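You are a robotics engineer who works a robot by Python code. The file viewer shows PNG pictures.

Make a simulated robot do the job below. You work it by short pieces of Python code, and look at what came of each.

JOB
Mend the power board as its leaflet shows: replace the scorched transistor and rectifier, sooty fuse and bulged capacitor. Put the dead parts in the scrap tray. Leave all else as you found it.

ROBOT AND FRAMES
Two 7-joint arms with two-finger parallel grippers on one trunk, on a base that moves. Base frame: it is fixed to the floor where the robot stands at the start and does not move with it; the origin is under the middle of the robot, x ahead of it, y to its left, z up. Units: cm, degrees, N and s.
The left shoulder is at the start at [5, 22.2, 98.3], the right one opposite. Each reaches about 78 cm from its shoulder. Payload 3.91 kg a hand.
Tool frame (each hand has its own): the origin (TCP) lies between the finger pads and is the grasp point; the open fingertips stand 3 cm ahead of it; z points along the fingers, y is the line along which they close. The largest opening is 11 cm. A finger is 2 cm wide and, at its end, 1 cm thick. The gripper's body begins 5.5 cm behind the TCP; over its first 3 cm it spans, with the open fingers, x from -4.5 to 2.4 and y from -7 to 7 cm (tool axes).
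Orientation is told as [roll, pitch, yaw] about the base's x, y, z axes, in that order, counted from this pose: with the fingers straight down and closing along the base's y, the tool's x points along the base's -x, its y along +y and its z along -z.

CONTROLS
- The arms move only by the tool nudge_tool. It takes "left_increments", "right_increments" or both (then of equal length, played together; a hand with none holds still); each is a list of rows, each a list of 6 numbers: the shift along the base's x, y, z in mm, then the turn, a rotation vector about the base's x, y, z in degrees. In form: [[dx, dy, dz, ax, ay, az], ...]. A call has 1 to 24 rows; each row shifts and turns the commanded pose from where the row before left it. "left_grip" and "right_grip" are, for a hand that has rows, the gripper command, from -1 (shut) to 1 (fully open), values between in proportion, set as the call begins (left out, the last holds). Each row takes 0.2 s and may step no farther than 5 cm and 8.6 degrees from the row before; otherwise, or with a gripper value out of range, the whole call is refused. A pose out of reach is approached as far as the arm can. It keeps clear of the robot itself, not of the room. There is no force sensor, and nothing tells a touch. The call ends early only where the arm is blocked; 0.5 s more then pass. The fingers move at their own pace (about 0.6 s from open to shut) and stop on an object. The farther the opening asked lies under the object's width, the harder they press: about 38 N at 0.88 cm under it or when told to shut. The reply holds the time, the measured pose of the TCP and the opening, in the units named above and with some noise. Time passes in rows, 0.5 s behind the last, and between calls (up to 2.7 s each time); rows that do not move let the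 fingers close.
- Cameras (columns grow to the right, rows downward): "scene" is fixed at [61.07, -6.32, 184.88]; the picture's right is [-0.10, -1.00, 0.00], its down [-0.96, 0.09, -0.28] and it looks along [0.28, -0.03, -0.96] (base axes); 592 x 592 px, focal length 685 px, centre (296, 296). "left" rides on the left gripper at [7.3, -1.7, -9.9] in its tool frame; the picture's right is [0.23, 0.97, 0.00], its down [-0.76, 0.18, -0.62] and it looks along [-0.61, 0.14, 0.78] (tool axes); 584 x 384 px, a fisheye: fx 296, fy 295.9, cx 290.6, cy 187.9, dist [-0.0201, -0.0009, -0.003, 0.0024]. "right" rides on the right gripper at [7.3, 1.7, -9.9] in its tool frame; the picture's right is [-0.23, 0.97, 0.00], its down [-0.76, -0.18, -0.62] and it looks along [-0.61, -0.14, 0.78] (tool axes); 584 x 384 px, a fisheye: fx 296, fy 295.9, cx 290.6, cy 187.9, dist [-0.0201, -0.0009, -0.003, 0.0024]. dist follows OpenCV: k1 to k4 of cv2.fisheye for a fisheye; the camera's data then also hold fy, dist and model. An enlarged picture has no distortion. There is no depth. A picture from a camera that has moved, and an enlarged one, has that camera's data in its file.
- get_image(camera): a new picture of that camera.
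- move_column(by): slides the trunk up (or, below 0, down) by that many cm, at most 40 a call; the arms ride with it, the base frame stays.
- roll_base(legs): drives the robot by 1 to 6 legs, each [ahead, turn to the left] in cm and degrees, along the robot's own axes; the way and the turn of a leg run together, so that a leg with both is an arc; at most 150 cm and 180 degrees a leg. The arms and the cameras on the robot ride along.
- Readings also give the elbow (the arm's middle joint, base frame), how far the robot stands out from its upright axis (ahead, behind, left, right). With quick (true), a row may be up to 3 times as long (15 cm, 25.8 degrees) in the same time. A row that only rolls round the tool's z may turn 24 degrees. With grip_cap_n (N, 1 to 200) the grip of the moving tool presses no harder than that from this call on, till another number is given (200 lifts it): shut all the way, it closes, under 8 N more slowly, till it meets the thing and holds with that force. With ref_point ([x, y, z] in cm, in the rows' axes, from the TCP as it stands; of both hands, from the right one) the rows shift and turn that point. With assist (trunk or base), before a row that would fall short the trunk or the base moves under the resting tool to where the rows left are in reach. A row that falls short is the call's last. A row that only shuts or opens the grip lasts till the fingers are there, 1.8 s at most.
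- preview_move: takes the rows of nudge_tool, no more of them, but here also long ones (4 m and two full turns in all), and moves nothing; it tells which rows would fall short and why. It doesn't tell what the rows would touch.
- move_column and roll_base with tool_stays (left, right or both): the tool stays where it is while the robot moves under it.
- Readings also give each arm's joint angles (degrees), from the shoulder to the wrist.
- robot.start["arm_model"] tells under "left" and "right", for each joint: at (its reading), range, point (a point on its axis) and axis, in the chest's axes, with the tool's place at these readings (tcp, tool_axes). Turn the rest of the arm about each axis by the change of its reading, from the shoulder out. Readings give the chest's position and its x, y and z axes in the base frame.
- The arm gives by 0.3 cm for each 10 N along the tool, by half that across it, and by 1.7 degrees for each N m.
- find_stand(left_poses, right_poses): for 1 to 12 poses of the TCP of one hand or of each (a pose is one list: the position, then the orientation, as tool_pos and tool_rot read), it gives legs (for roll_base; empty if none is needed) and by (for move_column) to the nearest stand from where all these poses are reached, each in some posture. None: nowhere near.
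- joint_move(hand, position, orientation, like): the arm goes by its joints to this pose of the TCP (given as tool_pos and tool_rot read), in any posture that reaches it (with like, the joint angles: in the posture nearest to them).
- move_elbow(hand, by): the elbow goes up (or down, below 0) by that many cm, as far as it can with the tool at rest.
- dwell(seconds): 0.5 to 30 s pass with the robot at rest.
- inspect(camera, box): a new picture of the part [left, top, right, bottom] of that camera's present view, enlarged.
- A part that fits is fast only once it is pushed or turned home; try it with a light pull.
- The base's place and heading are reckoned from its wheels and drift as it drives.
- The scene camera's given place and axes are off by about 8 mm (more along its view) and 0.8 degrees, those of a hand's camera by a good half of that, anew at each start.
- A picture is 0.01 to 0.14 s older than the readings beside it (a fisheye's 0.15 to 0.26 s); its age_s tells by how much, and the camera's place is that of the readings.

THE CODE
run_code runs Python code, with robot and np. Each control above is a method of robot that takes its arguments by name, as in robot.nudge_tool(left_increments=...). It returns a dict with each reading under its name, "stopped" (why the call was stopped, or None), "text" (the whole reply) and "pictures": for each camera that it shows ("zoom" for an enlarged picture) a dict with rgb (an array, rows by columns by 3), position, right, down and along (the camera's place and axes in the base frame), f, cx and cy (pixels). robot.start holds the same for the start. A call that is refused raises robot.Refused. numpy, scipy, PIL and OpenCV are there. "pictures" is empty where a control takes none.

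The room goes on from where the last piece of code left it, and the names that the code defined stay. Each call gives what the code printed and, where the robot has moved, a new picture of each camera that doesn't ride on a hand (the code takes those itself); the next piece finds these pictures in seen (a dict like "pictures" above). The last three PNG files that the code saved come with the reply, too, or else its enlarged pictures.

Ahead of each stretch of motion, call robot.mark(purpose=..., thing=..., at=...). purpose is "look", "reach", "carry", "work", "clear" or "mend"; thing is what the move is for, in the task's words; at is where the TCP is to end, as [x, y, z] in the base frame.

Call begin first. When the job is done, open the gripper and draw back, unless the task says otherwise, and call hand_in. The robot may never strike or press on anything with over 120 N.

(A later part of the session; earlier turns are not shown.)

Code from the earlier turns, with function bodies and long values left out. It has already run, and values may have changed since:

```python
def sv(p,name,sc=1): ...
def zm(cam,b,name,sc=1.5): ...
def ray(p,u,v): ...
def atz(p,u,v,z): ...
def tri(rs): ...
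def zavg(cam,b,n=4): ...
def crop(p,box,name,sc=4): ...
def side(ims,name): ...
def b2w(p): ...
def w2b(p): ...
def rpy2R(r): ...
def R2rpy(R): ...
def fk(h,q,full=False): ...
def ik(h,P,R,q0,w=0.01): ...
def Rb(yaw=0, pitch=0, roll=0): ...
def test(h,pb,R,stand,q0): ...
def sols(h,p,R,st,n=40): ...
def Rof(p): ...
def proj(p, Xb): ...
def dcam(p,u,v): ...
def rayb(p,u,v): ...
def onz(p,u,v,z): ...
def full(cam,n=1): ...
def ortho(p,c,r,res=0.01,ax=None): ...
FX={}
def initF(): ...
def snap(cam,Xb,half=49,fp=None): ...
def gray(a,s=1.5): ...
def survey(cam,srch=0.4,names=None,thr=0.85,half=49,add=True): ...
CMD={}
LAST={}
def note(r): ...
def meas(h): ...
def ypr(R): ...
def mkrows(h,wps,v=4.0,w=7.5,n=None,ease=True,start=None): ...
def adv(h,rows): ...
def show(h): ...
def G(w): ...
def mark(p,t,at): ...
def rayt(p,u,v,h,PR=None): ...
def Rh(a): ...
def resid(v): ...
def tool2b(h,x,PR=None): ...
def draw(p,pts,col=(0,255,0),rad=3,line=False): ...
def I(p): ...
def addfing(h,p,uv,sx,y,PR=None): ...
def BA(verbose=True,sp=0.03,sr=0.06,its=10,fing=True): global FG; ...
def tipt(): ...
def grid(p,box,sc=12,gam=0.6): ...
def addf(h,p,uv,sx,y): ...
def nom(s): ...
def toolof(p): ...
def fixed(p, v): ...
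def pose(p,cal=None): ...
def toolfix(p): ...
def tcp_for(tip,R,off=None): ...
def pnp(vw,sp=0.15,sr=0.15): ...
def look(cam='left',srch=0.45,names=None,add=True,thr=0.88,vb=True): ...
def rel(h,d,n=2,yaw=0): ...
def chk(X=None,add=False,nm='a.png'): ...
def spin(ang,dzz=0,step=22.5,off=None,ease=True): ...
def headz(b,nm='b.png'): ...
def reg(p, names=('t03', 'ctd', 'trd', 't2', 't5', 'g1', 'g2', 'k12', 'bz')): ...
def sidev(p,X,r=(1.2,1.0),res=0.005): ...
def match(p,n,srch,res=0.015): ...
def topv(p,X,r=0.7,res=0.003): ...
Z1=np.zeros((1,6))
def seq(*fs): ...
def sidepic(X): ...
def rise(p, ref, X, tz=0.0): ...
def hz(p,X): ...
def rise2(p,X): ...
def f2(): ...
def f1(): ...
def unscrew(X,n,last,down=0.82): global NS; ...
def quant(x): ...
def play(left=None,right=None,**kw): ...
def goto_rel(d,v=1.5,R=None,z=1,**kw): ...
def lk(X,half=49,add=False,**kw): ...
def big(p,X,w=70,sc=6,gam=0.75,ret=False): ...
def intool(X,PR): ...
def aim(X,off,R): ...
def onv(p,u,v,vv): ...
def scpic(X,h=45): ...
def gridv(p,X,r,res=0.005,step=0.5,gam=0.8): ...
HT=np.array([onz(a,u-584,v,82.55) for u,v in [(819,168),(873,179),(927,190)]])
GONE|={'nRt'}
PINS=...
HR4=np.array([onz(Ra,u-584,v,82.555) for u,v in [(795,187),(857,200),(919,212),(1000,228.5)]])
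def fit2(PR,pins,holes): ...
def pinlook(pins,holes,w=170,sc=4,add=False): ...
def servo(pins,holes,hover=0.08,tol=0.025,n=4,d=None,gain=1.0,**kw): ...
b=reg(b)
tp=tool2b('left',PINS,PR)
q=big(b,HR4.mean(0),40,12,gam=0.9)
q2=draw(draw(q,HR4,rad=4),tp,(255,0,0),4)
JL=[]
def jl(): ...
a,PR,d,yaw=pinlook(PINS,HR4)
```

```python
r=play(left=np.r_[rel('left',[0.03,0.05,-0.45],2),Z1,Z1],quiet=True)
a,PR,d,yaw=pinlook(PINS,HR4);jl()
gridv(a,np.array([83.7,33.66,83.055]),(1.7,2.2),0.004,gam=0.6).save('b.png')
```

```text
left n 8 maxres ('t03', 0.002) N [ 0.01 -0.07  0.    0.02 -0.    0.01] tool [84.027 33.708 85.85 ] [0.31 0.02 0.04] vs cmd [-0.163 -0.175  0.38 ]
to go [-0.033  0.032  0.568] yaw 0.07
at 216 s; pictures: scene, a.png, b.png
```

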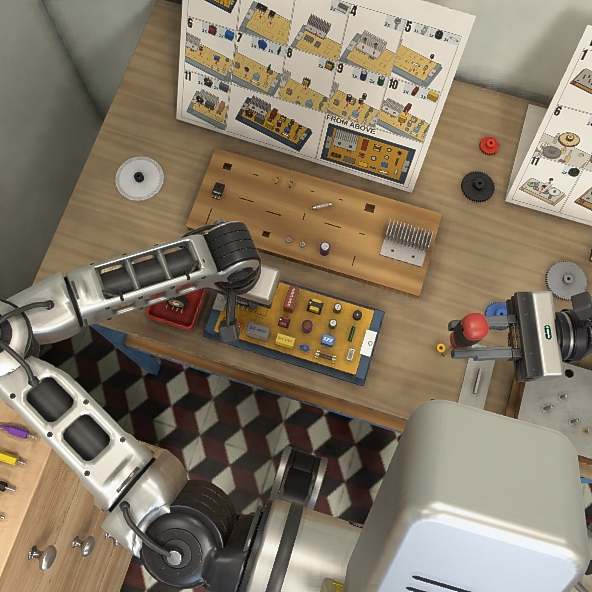

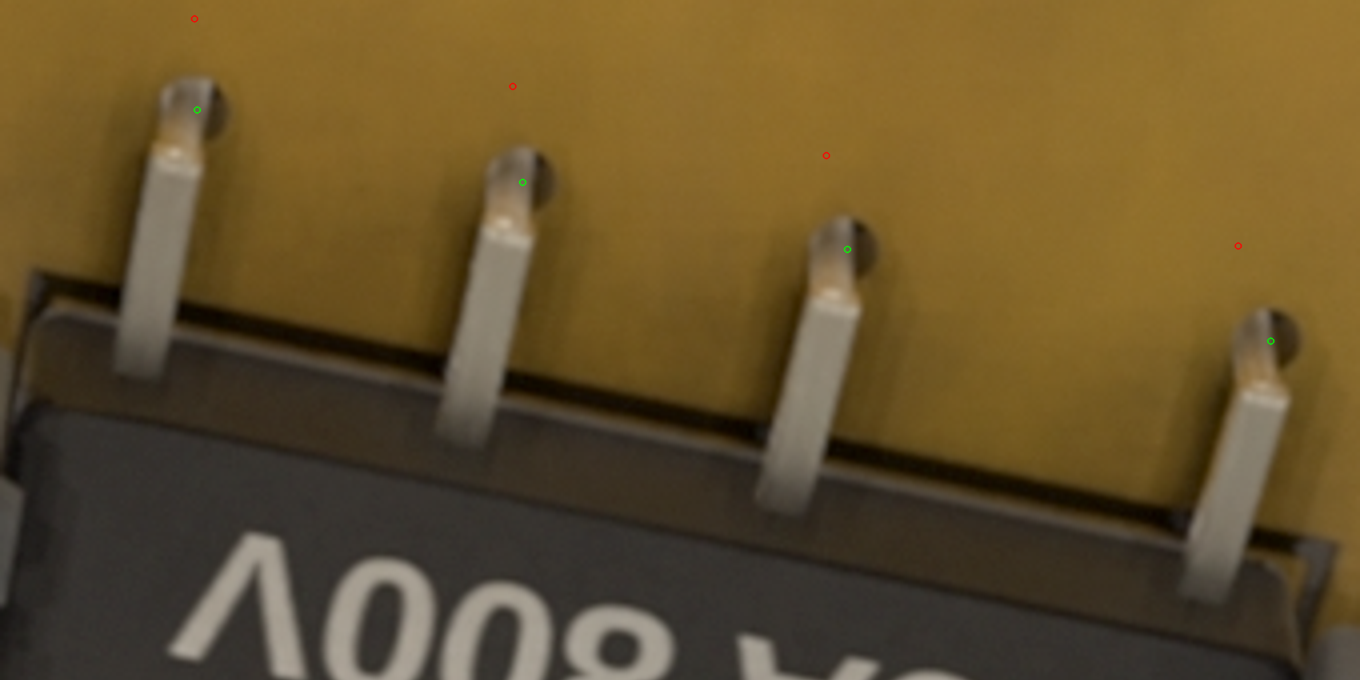

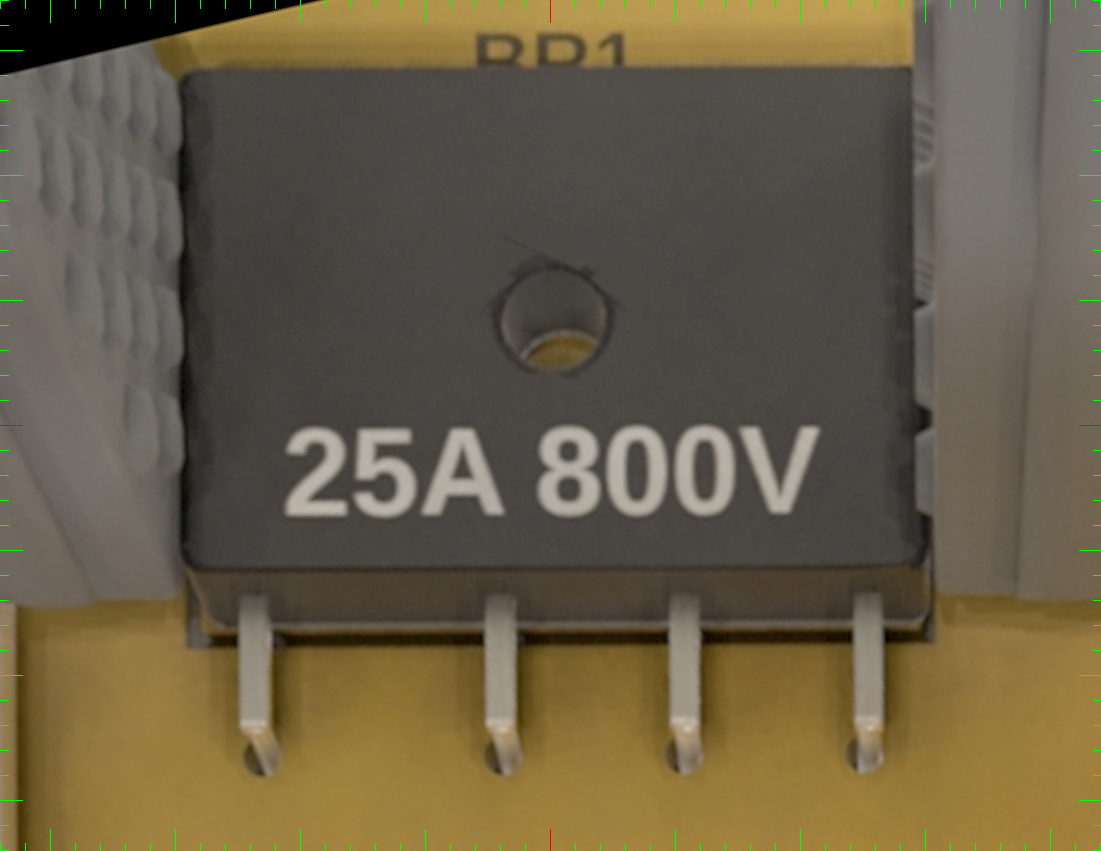

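```python
import inspect as _ins
import dis
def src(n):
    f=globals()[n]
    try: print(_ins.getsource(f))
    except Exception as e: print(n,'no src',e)
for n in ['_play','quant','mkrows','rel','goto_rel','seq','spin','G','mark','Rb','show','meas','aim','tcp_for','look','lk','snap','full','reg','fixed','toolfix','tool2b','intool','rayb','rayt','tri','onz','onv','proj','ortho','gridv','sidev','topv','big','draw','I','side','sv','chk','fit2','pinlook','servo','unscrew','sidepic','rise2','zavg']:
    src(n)
```

```text
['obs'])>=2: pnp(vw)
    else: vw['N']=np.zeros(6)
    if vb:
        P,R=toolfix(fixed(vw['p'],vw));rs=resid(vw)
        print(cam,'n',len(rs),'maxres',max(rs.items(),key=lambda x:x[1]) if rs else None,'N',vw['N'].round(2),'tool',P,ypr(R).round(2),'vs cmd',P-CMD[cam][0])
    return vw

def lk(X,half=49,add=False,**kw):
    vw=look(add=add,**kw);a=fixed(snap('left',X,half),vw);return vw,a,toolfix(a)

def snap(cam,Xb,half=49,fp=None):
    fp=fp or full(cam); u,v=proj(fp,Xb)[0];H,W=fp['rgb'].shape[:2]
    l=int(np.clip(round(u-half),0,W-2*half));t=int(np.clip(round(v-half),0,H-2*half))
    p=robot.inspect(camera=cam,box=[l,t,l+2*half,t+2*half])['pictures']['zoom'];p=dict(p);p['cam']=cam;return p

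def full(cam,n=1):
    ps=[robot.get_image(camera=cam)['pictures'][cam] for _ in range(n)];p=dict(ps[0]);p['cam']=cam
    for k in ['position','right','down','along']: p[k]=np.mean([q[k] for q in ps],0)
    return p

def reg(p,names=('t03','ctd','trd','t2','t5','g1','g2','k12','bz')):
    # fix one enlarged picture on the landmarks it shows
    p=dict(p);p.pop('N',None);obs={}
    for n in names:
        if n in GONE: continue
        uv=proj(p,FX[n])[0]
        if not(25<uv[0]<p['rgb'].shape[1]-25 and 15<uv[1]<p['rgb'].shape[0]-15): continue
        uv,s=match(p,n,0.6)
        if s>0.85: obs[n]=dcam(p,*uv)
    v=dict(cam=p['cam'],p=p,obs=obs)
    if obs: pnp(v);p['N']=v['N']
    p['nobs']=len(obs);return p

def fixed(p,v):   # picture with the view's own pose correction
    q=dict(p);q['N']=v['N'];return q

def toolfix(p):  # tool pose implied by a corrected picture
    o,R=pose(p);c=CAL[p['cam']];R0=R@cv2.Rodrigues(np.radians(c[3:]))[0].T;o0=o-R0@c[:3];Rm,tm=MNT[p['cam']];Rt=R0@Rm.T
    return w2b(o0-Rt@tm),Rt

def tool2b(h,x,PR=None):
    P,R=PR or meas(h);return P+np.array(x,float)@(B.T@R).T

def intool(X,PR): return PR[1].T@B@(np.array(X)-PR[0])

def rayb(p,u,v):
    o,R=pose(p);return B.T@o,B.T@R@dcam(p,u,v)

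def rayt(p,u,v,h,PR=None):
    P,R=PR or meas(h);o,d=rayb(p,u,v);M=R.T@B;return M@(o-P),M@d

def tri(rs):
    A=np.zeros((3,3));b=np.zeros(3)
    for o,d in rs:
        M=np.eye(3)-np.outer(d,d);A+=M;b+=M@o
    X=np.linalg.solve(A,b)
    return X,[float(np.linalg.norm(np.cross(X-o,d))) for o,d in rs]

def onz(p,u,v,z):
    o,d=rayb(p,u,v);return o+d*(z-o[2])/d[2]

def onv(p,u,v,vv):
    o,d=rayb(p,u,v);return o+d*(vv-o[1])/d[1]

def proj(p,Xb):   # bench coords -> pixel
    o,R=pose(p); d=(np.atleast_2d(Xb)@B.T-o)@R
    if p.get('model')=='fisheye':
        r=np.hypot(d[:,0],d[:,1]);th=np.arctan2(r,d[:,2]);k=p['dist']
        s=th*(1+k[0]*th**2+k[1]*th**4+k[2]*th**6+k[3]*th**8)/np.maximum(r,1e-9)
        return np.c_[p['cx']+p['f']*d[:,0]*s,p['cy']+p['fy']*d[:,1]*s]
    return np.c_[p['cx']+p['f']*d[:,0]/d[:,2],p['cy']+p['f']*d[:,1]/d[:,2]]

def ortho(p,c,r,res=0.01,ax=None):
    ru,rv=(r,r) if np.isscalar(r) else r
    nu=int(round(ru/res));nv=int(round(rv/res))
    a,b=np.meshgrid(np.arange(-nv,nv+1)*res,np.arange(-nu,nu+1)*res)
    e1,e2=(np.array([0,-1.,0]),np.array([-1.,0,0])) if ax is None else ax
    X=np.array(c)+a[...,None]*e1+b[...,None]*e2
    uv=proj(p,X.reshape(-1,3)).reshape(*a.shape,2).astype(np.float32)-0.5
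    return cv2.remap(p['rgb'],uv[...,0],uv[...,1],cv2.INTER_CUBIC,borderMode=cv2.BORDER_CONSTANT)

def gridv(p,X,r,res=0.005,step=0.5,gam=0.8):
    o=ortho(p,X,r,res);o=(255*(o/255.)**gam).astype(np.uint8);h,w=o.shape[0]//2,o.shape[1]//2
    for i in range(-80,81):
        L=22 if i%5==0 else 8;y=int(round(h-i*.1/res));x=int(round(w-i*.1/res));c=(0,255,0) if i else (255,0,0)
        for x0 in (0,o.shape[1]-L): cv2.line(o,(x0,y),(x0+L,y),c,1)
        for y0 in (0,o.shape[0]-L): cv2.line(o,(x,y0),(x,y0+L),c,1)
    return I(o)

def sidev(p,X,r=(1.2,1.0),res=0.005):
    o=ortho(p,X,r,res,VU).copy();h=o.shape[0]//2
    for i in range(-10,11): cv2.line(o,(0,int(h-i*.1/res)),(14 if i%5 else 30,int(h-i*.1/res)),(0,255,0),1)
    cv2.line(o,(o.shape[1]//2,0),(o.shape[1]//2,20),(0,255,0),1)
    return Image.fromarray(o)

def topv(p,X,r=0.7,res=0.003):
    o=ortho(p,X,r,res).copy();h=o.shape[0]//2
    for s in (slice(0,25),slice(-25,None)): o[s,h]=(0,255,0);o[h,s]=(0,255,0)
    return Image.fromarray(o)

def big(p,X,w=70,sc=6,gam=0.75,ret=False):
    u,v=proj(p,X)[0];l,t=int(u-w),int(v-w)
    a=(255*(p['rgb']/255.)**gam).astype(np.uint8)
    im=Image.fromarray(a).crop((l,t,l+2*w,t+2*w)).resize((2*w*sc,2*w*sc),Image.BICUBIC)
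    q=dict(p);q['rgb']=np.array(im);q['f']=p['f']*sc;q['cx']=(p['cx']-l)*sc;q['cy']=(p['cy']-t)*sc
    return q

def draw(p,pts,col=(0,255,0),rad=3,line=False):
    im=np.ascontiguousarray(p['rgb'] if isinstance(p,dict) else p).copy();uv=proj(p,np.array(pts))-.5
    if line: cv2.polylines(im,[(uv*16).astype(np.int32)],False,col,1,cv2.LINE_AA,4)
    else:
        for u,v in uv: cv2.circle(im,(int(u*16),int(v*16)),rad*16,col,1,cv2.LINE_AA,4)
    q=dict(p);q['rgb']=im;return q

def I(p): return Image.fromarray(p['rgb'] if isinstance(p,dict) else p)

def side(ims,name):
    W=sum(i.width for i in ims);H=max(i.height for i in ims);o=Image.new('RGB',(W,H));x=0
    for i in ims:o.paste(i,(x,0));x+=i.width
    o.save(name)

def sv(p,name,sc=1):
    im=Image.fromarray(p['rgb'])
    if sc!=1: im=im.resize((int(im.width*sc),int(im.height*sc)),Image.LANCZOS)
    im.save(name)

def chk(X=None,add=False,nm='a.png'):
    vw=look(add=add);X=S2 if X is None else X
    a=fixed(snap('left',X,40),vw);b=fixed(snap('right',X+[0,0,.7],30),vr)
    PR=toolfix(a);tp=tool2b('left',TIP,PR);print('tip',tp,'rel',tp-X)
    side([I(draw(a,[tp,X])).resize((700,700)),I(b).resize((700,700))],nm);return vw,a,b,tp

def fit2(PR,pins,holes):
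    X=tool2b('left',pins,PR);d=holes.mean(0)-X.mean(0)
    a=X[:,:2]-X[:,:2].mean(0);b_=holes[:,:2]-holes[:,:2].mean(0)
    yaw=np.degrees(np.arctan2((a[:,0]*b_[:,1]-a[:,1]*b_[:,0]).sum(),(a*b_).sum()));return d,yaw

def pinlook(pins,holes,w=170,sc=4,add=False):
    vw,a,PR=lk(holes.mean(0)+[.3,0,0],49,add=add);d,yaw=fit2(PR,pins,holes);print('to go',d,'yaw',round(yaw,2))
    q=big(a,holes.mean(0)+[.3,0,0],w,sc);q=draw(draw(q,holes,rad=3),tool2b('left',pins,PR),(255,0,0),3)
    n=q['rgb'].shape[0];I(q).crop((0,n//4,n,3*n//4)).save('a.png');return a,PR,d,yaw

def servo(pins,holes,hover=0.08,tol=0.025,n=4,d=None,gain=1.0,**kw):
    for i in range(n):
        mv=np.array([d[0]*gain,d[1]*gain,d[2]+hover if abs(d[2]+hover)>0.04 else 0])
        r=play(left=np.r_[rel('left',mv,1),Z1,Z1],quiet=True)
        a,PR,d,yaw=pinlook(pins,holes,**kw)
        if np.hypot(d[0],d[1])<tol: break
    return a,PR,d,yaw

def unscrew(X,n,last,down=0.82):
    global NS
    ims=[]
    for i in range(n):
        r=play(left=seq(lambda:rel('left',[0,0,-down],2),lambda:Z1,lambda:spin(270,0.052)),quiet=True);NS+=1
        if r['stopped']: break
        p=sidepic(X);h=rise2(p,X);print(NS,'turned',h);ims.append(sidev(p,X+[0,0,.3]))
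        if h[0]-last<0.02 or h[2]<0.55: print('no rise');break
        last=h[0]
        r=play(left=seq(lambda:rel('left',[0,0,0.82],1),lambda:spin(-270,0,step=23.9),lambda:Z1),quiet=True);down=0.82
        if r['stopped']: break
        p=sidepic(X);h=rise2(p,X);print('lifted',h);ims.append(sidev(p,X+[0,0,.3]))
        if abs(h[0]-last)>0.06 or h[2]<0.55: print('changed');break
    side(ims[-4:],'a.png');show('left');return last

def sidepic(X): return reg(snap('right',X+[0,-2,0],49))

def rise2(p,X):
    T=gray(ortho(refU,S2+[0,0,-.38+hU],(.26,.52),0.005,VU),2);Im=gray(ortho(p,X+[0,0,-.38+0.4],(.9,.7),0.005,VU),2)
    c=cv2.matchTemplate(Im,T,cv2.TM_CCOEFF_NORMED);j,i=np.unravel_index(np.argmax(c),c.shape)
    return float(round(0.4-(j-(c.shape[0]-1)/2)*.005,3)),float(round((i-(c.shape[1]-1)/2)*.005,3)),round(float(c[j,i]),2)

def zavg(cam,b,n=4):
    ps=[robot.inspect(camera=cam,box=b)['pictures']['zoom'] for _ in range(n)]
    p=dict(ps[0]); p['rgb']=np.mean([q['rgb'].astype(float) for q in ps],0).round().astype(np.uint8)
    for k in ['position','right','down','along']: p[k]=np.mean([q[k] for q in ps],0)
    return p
at 216 s; pictures: none, as the robot has not moved
```

```python
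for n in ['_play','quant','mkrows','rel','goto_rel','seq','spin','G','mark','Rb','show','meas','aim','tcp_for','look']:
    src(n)
print({k:np.round(v,2).tolist() for k,v in FX.items()})
sv(full('scene'),'a.png',1.5); sv(full('left'),'b.png',2); sv(full('right'),'c.png',2)
```

```text
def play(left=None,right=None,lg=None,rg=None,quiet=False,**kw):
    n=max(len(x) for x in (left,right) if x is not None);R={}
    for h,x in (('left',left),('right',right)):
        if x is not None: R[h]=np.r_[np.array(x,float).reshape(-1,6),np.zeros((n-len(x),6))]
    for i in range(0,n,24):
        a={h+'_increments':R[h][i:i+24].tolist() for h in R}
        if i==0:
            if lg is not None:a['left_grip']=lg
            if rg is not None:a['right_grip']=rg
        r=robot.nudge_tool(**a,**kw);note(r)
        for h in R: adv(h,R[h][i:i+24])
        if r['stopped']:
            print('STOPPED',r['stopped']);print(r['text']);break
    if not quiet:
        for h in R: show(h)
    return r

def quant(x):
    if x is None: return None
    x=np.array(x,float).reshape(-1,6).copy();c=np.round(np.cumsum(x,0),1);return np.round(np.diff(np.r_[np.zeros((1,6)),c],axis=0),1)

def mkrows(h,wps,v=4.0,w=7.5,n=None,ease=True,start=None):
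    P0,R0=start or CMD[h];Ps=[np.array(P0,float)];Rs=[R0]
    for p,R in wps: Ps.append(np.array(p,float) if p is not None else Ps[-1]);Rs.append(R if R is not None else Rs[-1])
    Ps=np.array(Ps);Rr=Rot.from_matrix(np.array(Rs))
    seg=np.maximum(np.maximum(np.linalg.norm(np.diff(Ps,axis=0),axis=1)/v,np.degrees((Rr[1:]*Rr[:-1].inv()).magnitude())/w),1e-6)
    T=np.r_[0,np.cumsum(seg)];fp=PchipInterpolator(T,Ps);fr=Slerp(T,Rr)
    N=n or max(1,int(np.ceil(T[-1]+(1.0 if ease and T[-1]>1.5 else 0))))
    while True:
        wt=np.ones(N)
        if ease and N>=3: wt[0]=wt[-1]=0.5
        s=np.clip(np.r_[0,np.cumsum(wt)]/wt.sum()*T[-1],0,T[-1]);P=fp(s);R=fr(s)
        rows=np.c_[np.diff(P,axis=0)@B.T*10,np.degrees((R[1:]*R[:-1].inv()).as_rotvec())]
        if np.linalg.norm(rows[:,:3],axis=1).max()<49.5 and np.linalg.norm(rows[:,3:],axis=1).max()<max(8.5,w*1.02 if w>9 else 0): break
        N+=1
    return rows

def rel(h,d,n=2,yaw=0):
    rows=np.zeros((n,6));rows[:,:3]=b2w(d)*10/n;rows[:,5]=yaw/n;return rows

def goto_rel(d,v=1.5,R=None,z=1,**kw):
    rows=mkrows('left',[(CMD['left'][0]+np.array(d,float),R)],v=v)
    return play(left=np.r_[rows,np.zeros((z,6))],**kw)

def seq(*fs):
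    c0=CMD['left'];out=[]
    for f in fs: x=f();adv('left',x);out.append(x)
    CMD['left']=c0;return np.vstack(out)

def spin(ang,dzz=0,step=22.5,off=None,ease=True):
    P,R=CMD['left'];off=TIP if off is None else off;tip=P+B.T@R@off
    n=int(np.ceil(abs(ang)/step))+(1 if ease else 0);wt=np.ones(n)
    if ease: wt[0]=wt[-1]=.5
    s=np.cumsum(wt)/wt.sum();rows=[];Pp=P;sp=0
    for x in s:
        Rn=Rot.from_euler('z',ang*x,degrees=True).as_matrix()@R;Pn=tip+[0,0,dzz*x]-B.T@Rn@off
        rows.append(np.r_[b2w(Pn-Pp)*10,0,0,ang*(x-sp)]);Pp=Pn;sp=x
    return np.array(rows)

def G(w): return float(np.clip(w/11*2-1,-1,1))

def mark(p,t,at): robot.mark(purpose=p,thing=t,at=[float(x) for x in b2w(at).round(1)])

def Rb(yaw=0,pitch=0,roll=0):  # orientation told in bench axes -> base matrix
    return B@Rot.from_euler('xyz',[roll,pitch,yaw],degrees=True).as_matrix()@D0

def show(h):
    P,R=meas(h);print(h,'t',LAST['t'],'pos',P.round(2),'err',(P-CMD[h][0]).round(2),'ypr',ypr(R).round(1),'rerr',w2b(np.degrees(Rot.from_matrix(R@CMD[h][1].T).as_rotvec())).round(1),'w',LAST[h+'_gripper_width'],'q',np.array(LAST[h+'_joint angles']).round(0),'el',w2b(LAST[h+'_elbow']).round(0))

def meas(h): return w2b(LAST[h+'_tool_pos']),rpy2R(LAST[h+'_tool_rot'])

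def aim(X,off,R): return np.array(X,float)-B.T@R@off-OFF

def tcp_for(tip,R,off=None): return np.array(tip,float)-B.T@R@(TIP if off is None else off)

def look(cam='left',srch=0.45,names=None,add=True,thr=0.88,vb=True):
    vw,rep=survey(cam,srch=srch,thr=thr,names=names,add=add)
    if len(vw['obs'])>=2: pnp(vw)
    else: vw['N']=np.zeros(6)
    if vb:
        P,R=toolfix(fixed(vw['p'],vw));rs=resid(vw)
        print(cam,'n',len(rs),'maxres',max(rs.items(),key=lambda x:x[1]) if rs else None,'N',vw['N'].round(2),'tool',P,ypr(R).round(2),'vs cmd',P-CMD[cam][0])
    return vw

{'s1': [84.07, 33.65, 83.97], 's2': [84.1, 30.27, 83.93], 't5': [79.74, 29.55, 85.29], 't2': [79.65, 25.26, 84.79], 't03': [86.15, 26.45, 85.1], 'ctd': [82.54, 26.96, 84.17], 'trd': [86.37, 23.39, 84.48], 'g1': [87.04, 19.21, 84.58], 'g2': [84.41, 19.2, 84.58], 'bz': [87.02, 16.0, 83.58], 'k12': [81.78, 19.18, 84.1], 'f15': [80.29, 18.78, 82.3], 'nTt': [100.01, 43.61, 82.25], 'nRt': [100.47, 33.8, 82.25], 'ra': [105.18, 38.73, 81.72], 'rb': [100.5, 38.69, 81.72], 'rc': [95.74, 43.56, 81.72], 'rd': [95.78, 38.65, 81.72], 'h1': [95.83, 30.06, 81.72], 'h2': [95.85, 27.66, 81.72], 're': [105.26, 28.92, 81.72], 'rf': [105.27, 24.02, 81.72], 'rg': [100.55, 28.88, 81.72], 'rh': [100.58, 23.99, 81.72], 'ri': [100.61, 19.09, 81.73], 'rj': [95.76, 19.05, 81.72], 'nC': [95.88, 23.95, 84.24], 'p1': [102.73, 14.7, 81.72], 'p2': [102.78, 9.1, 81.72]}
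at 216 s; pictures: a.png, b.png, c.png
```

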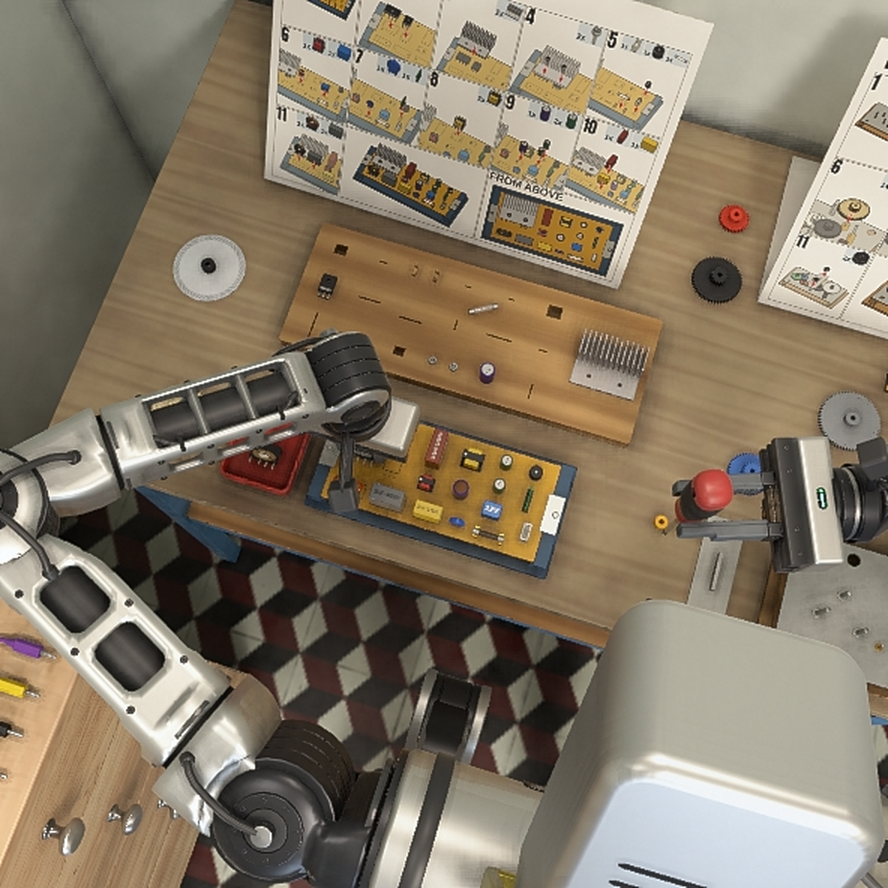

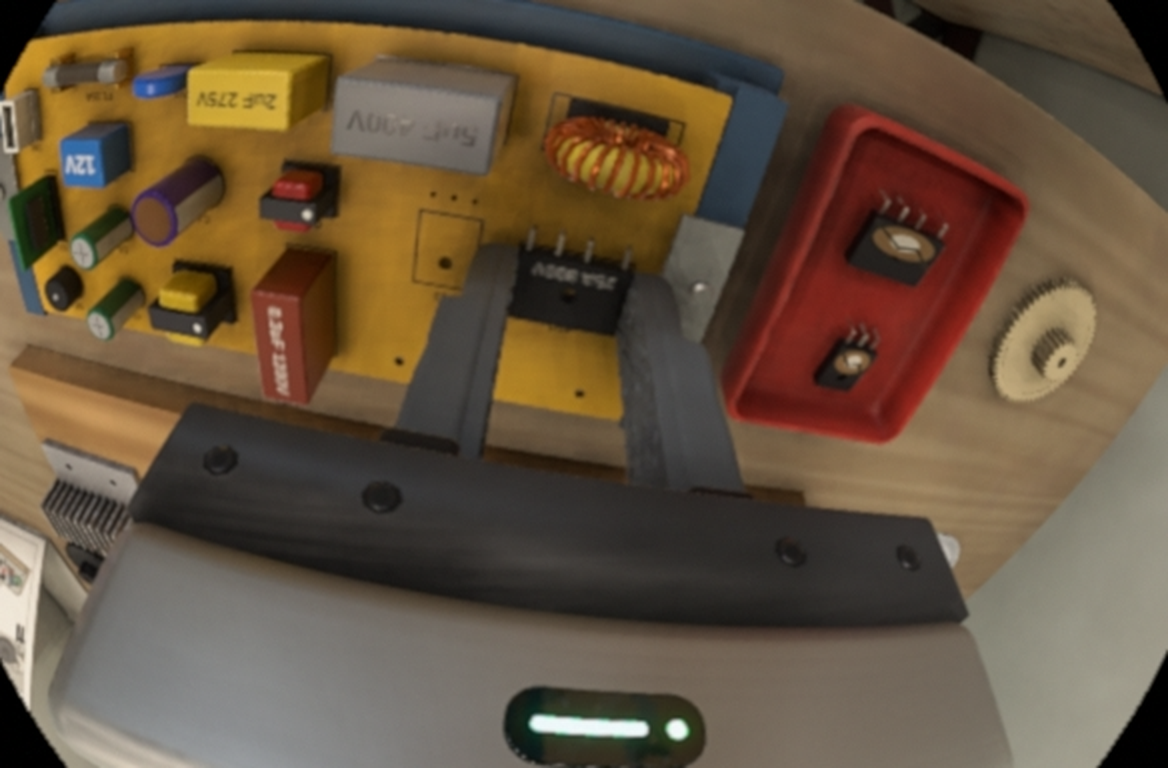

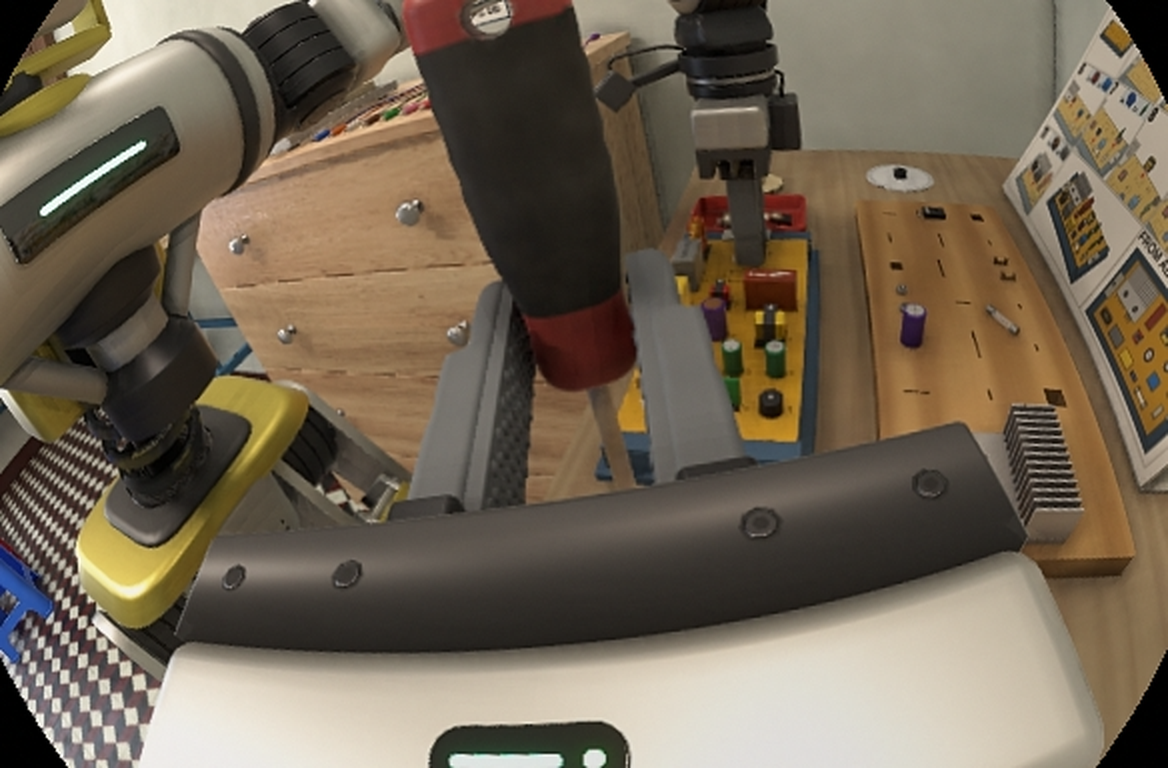

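```python
show('left')
mark('clear','new rectifier',[84.6,34.2,89.5])
play(left=rel('left',[0,0,0.15],1),quiet=True)
r=play(left=np.r_[Z1,Z1,mkrows('left',[(CMD['left'][0]+[0,0,1.5],None),(CMD['left'][0]+[0.4,0.3,3.8],None)],v=1.5),Z1,Z1],lg=G(3.5))
vw,a,PR=lk(np.array([84,33,82.9]),60)
I(a).save('a.png'); gridv(a,np.array([83.8,32.3,83.05]),(2.6,4),0.008).save('b.png')
```

```text
left t 215.7 pos [84.16 33.64 85.93] err [-0.03 -0.25  0.46] ypr [ 0.3  0.1 -0.1] rerr [-0.1 -0.  -0.3] w 2.92 q [ 113.   66. -120.  119.   94.  -78.   50.] el [ 64.  54. 111.]
left t 218.1 pos [84.58 33.94 89.82] err [-0.01 -0.25  0.4 ] ypr [ 0.3  0.1 -0.1] rerr [-0.1 -0.  -0.3] w 3.51 q [ 116.   67. -116.  118.   98.  -84.   48.] el [ 64.  54. 112.]
left n 10 maxres ('rd', 0.01) N [-0.02 -0.18 -0.05 -0.02  0.02 -0.01] tool [84.429 33.899 89.668] [0.32 0.05 0.02] vs cmd [-0.165 -0.286  0.248]
at 218 s; pictures: scene, a.png, b.png
```

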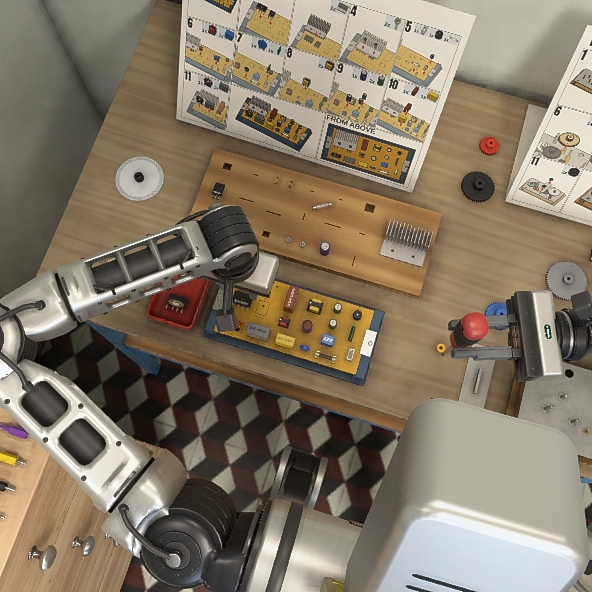

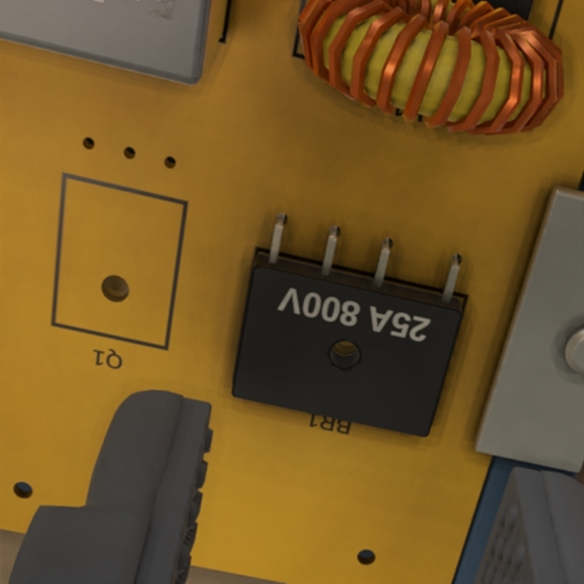

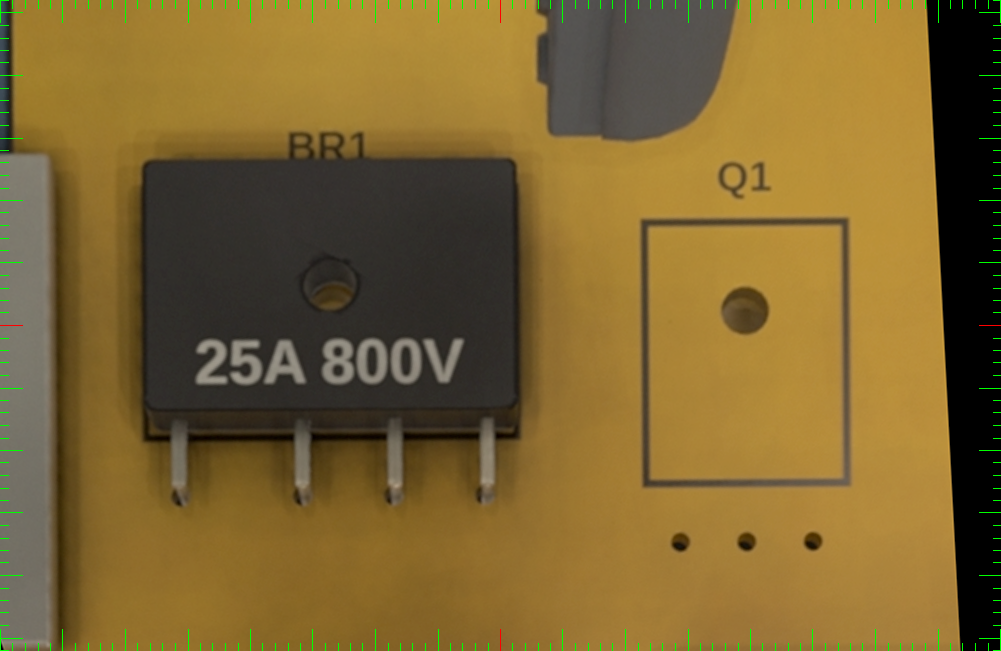

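```python
OFF=np.array([-0.16,-0.26,0.25])
NT=np.array([100.68,43.58,82.22])
tgt=NT+[0,0,4.3]-OFF
mark('reach','new transistor',NT+[0,0,2.7])
rows=mkrows('left',[([92,38.6,90.2],None),(tgt+[-0.8,-0.45,2.0],None),(tgt,Rb(0))],v=3.2)
pv=robot.preview_move(left_increments=rows.tolist());print(pv['text'][:300])
r=play(left=np.r_[rows,Z1,Z1],lg=G(2.8))
vw,a,PR=lk(NT,49)
sv(vw['p'],'c.png',2);I(a).save('a.png'); gridv(a,NT,(2.2,2.2),0.005).save('b.png')
```

```text
every row is in reach
left t 220.2 pos [100.96  43.84  86.4 ] err [0.11 0.   0.13] ypr [-0.2  0.  -0.1] rerr [-0.1 -0.  -0.2] w 2.8 q [ 103.   47. -115.   64.  105.  -80.   12.] el [ 73.  48. 110.]
left n 9 maxres ('rh', 0.007) N [ 0.02 -0.04  0.01  0.11 -0.02 -0.01] tool [100.874  43.772  86.284] [-0.23  0.02 -0.02] vs cmd [ 0.031 -0.069  0.014]
at 220 s; pictures: scene, c.png, a.png, b.png
```

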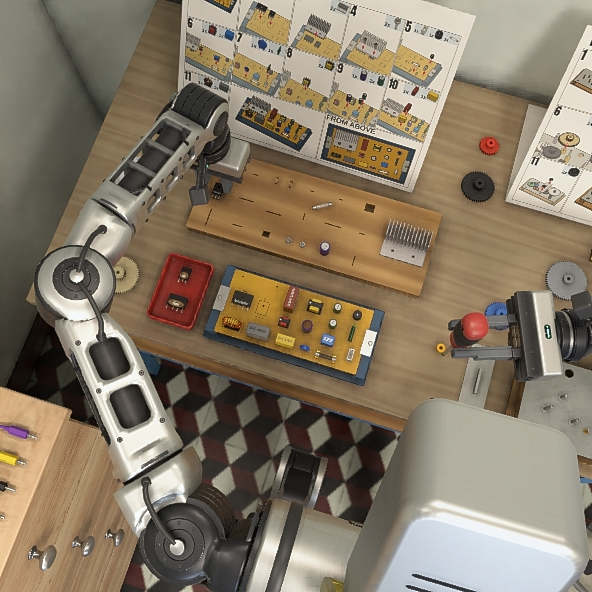

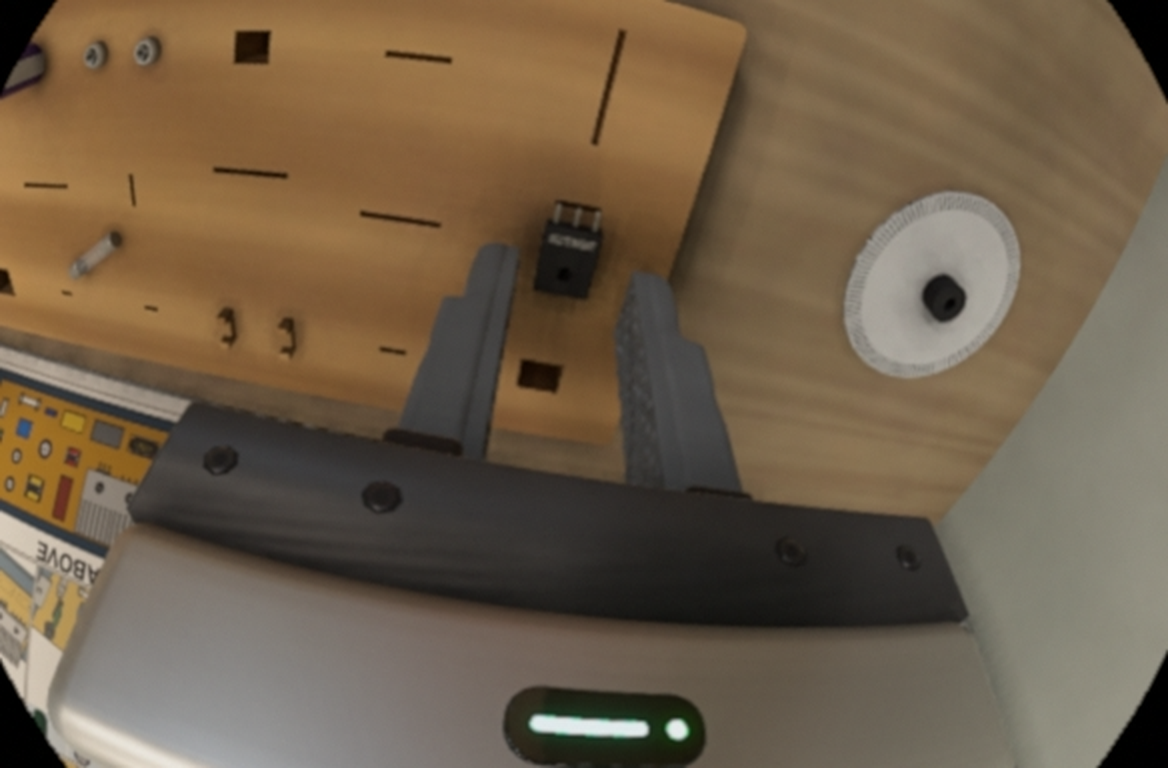

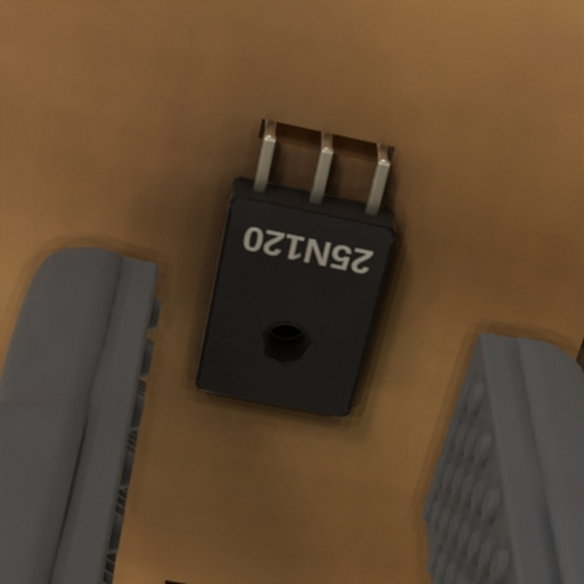

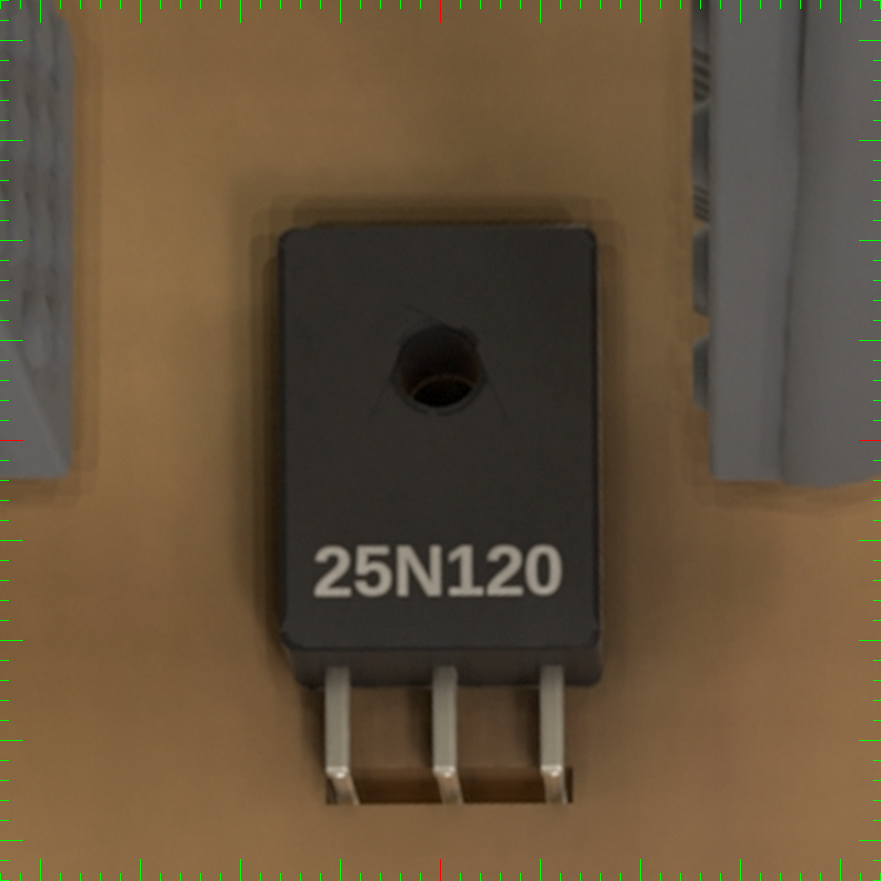

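```python
want=np.array([100.52,43.635,84.92])
d=want-PR[0]
r=play(left=np.r_[rel('left',d,2,yaw=0.4),Z1,Z1],lg=G(2.3))
vw,a,PR=lk(NT,49)
print(want-PR[0])
I(a).save('a.png'); gridv(a,NT,(2.2,2.2),0.005).save('b.png')
```

```text
left t 221.1 pos [100.52  43.68  85.11] err [ 0.03 -0.02  0.2 ] ypr [ 0.3 -0.1  0. ] rerr [ 0.  -0.1 -0.1] w 2.31 q [ 102.   48. -116.   66.  104.  -78.   14.] el [ 72.  49. 110.]
left n 9 maxres ('rd', 0.005) N [ 0.12  0.02 -0.08 -0.    0.01  0.04] tool [100.387  43.723  85.036] [ 0.23 -0.1   0.04] vs cmd [-0.103  0.021  0.126]
[ 0.133 -0.088 -0.116]
at 221 s; pictures: scene, a.png, b.png
```

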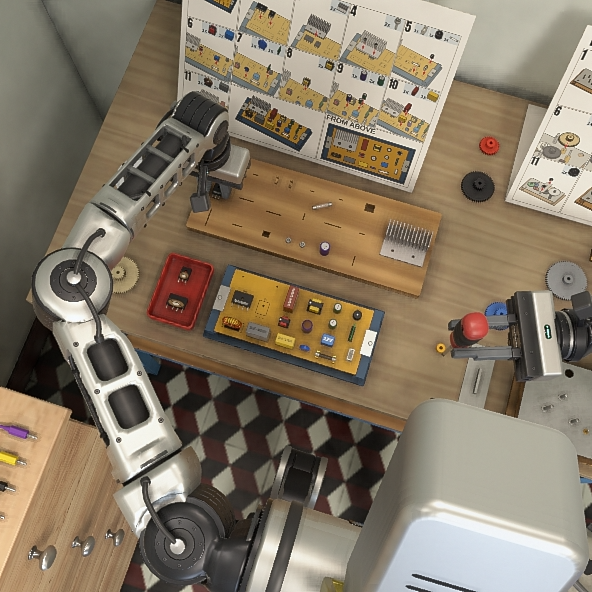

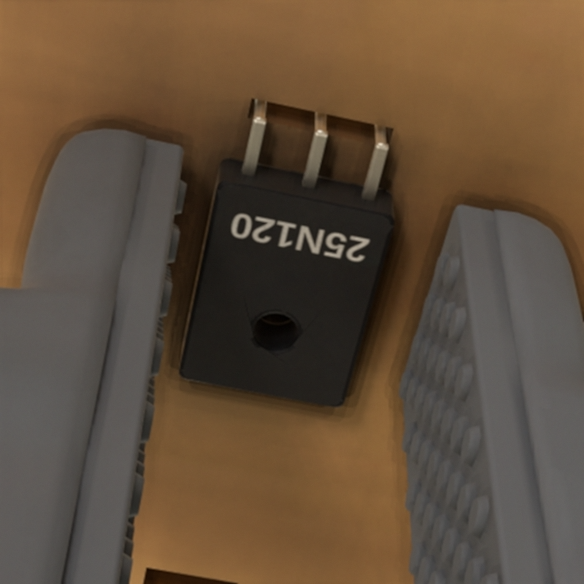

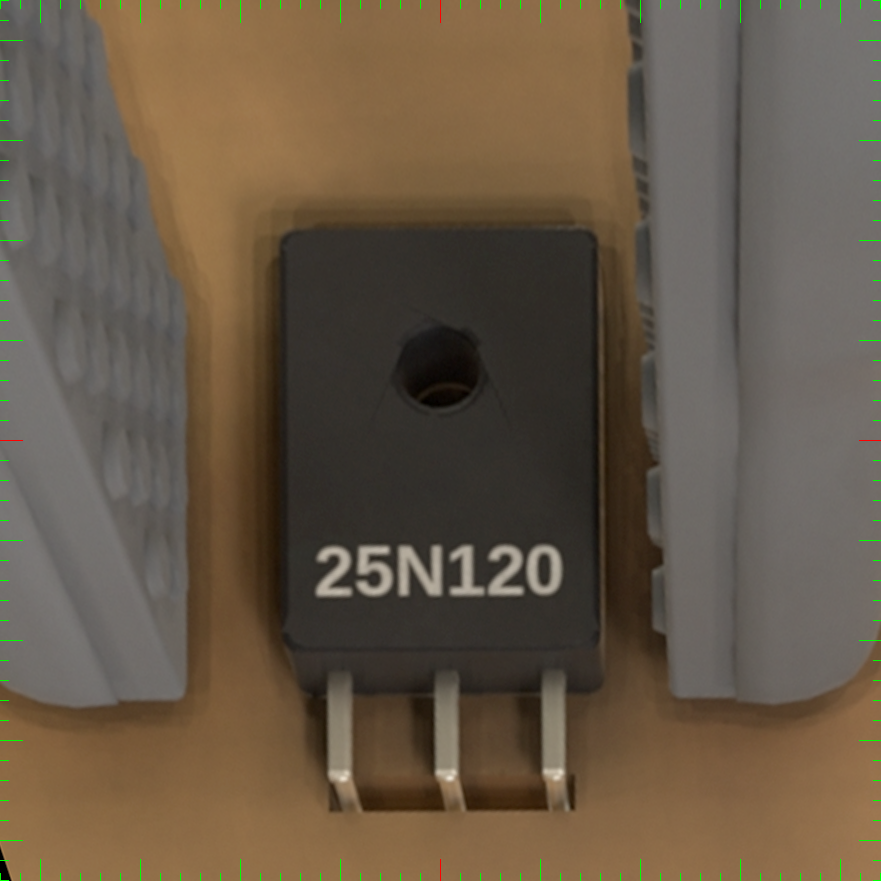

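```python
r=play(left=np.r_[rel('left',[0.1,-0.08,-0.15],1),Z1],quiet=True)
vw,a,PR=lk(NT,49)
print(want-PR[0])
if abs(PR[0][2]-84.9)<0.09 and abs(PR[0][1]-want[1])<0.11:
    r=play(left=np.r_[Z1,Z1],lg=-1,grip_cap_n=28)
    GONE.add('nTt')
    vw,a,PR=lk(NT,49)
I(a).save('a.png'); gridv(a,NT,(2.2,2.2),0.005).save('b.png')
```

```text
left n 8 maxres ('ra', 0.005) N [ 0.07  0.08 -0.15 -0.01 -0.08  0.02] tool [100.403  43.652  84.982] [ 0.24 -0.13  0.04] vs cmd [-0.184  0.029  0.222]
[ 0.117 -0.017 -0.062]
left t 222.6 pos [100.41  43.5   85.01] err [-0.17 -0.12  0.25] ypr [ 0.3 -0.1  0. ] rerr [ 0.  -0.1 -0.1] w 1.5 q [ 101.   48. -116.   66.  104.  -78.   14.] el [ 72.  48. 109.]
left n 7 maxres ('rd', 0.005) N [ 0.03  0.02 -0.04  0.01 -0.06  0.05] tool [100.428  43.626  84.86 ] [ 0.23 -0.11  0.06] vs cmd [-0.159  0.002  0.1  ]
at 223 s; pictures: scene, a.png, b.png
```

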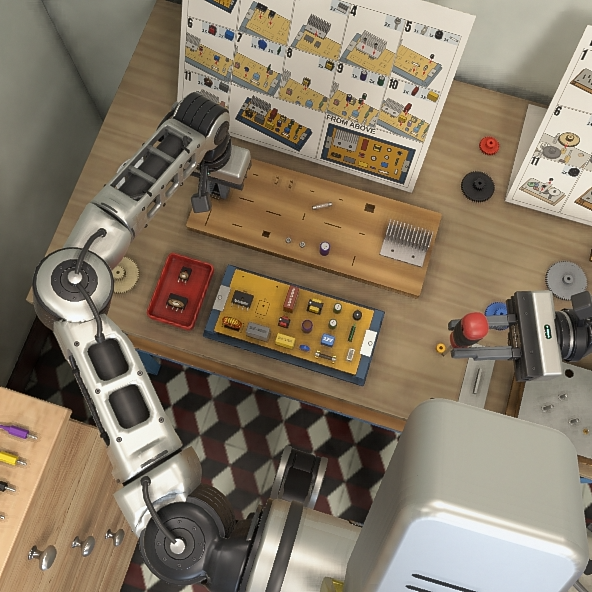

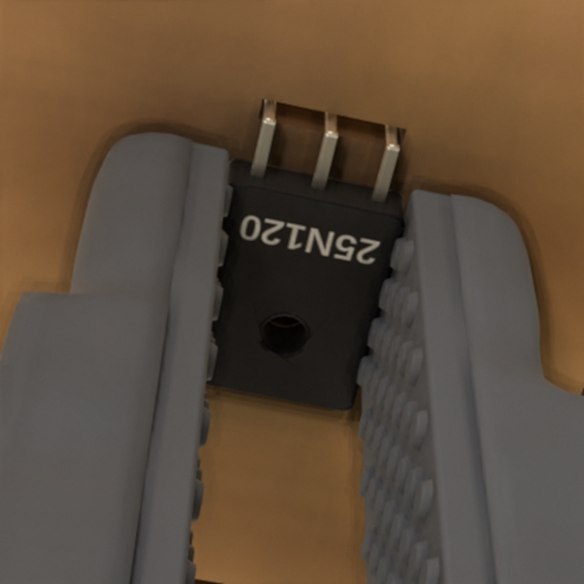

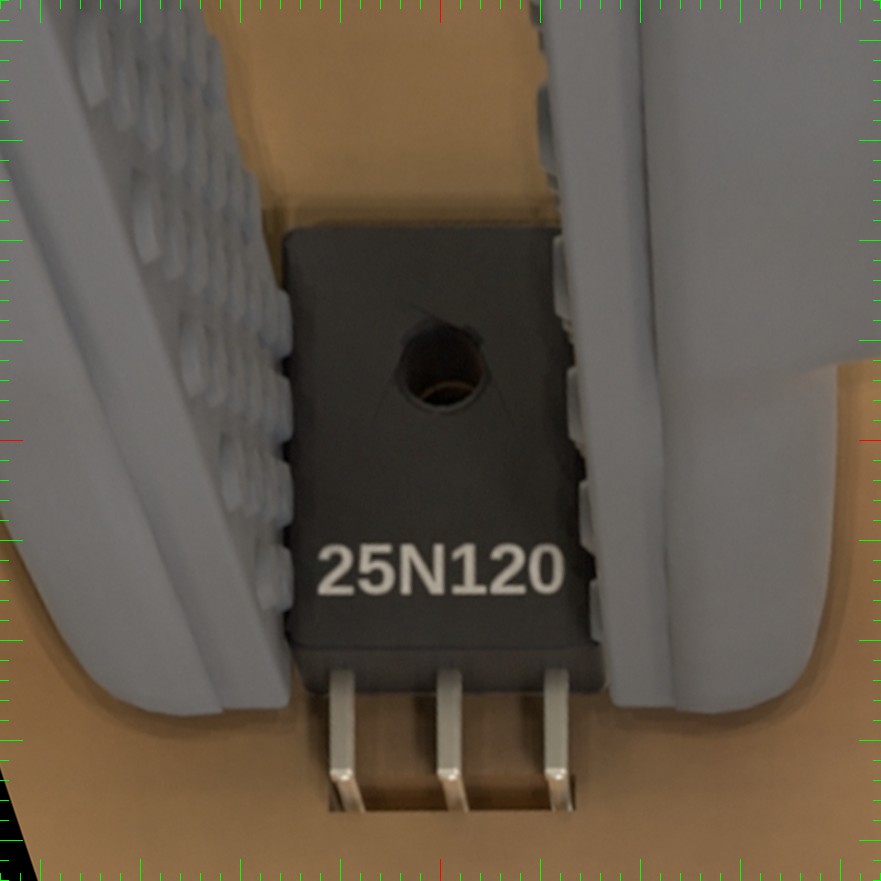

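```python
TPR=PR;Ta=a
pinsT=np.array([intool([99.13+0.002*k,43.563+0.545*k,81.22],PR) for k in (-1,0,1)]);print(pinsT, HT)
holeT=intool([101.04,43.57,82.22],PR);print(holeT)
R=Rb(0.55)
OFF=np.array([-0.13,-0.15,0.18])
tgt=aim(HT.mean(0)+[0,0,1.9],pinsT.mean(0),R);print(tgt)
mark('carry','new transistor',tgt+[0,0,-2.4])
P0=CMD['left'][0]
rows=mkrows('left',[(P0+[0,0,1.2],None),(P0+[-1.2,-0.9,3.4],None),([92,37,89.4],None),(tgt+[1.0,0.8,0.7],R),(tgt,R)],v=2.8)
r=play(left=np.r_[rows,Z1,Z1])
vw,a,PR=lk(tool2b('left',pinsT.mean(0))+[.6,0,.3],49)
X=tool2b('left',pinsT,PR)
b=reg(snap('right',X.mean(0)+[1,-3,0],49));print(b['nobs'])
I(draw(big(a,X.mean(0)+[.6,0,.4],200,2),X,(255,0,0))).save('a.png');I(draw(big(b,X.mean(0)+[.6,0,.4],90,5),X,(255,0,0))).save('b.png')
```

```text
[[ 1.31  -0.607  3.637]
 [ 1.305 -0.062  3.638]
 [ 1.301  0.483  3.638]] [[82.223 29.714 82.555]
 [82.216 30.256 82.555]
 [82.209 30.804 82.555]]
[-0.607 -0.062  2.641]
[83.651 30.482 87.913]
left t 225.1 pos [83.58 30.52 88.16] err [-0.07  0.04  0.25] ypr [ 0.4  0.  -0.1] rerr [-0.1 -0.  -0.2] w 1.5 q [ 115.   63. -117.  122.   97.  -80.   56.] el [ 66.  53. 112.]
left n 8 maxres ('k12', 0.003) N [-0.01  0.01 -0.07 -0.07 -0.01 -0.02] tool [83.448 30.46  88.138] [ 0.27 -0.17  0.06] vs cmd [-0.199 -0.019  0.228]
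6
at 225 s; pictures: scene, a.png, b.png
```

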